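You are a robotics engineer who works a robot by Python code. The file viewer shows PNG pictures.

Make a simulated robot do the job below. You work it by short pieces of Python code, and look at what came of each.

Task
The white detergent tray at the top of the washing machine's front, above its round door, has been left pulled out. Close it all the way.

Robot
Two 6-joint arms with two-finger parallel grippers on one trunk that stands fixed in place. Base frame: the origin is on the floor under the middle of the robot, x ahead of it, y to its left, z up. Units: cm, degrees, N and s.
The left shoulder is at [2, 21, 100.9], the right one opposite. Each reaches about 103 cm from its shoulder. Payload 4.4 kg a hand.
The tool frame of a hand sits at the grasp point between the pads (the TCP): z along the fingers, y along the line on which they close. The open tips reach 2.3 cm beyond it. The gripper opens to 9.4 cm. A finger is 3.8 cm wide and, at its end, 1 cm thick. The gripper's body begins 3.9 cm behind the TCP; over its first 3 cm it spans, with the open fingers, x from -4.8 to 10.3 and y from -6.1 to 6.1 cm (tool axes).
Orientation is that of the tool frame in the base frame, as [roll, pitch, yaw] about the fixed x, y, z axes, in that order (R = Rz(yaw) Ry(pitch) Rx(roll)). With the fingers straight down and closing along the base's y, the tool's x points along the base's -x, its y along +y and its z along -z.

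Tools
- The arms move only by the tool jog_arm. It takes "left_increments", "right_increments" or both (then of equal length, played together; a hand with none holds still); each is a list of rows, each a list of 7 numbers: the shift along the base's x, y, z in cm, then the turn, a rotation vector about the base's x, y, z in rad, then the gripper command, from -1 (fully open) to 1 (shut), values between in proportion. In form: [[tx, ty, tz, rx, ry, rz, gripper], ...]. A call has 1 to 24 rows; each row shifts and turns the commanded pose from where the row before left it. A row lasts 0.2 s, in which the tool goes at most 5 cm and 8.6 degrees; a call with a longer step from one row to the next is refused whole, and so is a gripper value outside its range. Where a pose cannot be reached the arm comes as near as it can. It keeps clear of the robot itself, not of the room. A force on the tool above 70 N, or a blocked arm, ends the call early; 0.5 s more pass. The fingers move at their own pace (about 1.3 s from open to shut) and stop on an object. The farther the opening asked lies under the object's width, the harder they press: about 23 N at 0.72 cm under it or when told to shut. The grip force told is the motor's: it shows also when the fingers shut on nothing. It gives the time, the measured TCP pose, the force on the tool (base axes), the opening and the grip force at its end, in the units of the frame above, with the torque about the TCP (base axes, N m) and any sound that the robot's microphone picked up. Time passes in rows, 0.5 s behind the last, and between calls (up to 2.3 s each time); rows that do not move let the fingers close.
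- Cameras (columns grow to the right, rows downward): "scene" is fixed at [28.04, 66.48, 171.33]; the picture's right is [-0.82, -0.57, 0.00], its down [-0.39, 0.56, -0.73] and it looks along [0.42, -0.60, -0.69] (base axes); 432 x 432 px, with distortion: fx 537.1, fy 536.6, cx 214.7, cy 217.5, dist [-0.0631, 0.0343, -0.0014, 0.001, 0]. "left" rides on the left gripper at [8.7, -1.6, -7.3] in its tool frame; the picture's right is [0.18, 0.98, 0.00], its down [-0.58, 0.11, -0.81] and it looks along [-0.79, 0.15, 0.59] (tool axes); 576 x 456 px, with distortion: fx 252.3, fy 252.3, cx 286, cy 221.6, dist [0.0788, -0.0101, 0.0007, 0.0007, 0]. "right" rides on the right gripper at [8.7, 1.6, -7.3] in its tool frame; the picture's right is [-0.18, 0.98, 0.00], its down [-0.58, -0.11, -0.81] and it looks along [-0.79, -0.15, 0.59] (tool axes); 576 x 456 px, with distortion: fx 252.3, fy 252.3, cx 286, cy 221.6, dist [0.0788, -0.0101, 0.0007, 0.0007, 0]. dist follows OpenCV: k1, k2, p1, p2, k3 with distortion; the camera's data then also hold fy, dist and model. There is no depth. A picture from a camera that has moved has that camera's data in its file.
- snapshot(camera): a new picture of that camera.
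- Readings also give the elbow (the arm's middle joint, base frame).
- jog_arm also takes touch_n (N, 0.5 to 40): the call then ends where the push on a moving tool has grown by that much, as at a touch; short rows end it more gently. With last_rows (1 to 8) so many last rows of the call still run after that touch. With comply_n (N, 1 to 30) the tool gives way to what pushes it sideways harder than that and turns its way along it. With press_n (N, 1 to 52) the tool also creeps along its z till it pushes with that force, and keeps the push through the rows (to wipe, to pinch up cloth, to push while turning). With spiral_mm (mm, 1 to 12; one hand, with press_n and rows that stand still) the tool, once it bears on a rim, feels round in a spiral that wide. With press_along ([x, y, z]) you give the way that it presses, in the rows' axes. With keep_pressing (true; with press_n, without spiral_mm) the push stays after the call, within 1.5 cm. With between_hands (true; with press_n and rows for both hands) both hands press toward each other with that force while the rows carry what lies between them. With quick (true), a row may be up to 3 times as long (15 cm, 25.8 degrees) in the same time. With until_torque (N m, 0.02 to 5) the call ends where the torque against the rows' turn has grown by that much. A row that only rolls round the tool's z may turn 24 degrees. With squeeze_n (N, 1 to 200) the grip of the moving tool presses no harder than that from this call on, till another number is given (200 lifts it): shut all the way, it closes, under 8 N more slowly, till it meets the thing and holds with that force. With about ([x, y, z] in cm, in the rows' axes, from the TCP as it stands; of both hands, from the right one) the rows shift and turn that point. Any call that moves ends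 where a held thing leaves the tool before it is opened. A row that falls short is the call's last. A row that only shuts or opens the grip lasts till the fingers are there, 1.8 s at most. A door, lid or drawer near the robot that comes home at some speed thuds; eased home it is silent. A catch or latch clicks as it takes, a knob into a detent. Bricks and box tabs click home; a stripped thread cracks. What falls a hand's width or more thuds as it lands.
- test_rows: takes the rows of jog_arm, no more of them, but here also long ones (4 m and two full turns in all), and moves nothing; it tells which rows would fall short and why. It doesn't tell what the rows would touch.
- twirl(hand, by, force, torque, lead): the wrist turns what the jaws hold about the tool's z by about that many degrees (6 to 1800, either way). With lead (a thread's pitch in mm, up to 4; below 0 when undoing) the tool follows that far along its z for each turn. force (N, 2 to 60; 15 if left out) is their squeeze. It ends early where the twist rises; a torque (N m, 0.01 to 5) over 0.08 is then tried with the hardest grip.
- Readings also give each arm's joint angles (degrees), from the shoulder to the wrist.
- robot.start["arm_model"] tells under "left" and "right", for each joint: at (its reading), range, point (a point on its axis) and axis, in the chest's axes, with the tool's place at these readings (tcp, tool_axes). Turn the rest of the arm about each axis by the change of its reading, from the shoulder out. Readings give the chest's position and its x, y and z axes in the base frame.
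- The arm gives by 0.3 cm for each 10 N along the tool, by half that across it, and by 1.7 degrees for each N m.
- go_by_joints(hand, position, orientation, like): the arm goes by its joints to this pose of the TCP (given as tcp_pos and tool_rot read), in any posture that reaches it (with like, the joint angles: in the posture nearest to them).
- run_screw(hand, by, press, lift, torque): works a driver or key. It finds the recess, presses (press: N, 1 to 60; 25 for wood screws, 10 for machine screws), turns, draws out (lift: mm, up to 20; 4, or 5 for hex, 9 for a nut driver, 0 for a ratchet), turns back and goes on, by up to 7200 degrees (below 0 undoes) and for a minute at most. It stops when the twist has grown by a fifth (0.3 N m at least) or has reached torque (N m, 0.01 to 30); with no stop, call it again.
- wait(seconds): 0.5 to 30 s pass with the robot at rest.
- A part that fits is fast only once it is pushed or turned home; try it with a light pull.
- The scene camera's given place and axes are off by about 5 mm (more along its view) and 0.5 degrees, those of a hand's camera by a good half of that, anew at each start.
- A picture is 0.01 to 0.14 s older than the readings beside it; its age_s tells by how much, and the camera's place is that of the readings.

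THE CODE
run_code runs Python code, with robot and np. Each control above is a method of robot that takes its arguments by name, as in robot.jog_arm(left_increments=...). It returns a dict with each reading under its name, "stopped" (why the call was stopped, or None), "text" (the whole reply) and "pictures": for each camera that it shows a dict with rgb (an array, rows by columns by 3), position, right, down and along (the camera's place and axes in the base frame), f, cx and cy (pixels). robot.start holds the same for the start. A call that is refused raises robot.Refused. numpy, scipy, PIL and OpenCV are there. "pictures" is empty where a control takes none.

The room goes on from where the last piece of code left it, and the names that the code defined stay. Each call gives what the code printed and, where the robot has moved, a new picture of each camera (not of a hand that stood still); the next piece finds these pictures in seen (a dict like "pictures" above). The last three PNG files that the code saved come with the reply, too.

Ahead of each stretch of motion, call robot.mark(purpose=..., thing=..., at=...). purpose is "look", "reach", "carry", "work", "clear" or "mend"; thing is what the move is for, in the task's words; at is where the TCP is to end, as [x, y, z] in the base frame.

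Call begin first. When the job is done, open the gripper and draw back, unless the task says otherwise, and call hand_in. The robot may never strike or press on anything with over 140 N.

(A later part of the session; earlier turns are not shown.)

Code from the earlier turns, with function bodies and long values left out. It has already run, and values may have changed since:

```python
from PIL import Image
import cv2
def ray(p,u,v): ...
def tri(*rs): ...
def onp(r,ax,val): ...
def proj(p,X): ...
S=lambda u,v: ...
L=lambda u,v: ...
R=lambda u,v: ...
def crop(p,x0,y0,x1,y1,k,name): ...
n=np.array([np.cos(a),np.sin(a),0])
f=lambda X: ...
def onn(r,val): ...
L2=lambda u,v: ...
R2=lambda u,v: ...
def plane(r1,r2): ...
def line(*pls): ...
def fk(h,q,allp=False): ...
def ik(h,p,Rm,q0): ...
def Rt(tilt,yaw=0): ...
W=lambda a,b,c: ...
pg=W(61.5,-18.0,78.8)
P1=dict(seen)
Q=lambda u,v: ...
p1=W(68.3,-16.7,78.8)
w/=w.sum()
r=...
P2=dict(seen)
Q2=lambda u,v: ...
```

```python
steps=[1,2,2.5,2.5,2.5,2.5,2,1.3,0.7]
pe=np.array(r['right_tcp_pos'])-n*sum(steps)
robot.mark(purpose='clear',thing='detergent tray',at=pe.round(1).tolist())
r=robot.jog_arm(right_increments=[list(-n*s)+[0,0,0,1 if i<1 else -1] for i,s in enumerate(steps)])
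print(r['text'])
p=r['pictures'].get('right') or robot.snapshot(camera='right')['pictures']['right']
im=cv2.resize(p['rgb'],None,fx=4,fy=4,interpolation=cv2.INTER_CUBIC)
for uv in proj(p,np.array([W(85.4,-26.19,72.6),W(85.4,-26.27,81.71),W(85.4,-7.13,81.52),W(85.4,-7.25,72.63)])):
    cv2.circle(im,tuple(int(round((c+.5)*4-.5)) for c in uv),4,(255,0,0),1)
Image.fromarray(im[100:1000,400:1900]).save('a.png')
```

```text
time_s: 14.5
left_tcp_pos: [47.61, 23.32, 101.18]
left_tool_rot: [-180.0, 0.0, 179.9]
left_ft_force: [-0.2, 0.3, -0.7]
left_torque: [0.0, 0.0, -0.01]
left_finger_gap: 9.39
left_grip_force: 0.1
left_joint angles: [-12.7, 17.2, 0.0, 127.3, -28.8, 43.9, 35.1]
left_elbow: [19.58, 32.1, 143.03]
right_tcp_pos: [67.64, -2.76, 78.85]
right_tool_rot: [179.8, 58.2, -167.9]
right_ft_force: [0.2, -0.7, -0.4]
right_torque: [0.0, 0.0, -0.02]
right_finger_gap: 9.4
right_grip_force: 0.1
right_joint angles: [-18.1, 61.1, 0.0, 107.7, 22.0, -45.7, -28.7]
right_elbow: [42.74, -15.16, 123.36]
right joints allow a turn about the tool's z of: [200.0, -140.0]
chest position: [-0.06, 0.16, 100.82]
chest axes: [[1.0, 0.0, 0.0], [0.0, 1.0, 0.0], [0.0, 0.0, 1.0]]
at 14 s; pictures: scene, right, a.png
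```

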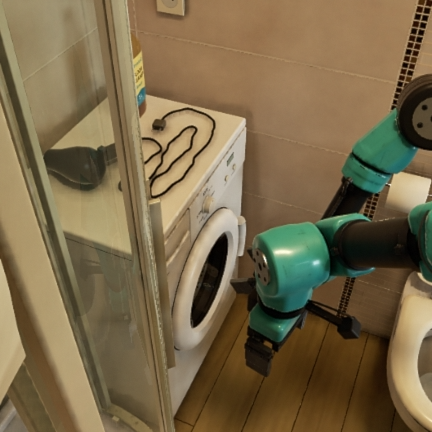

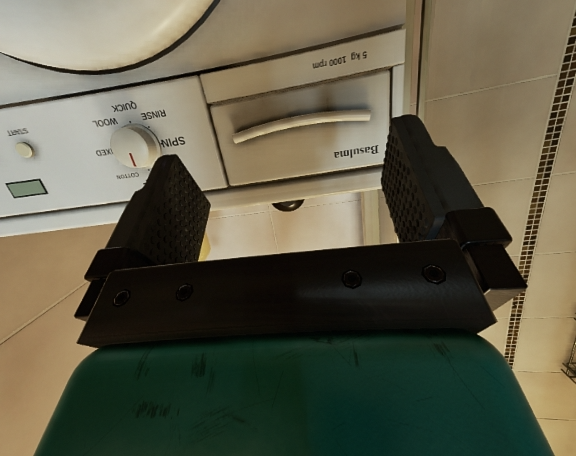

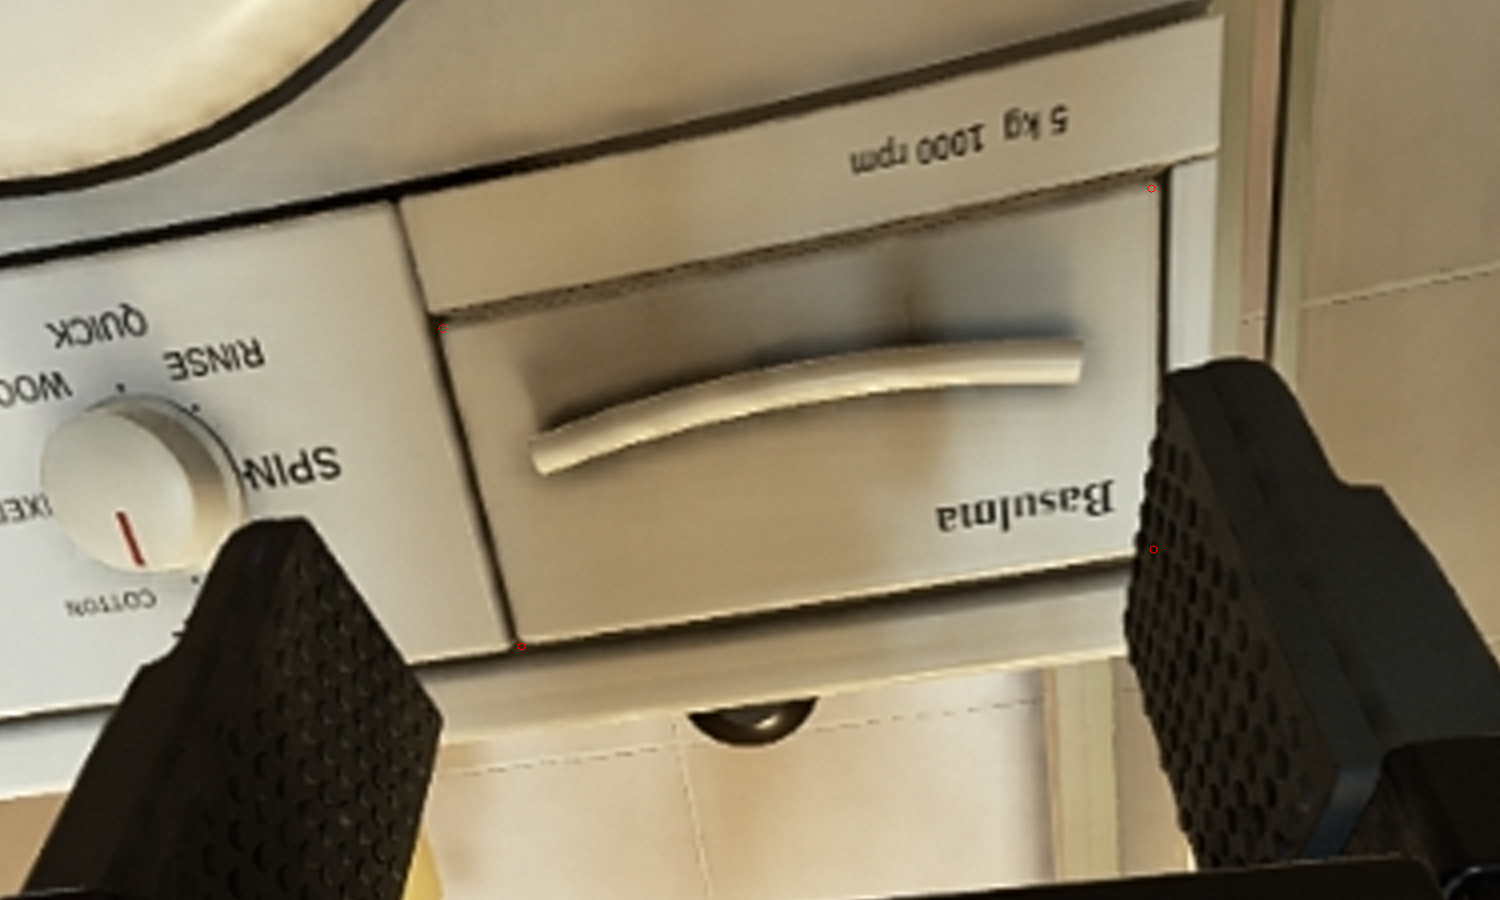

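Request:
hand_in()

```text
Handed in.
```

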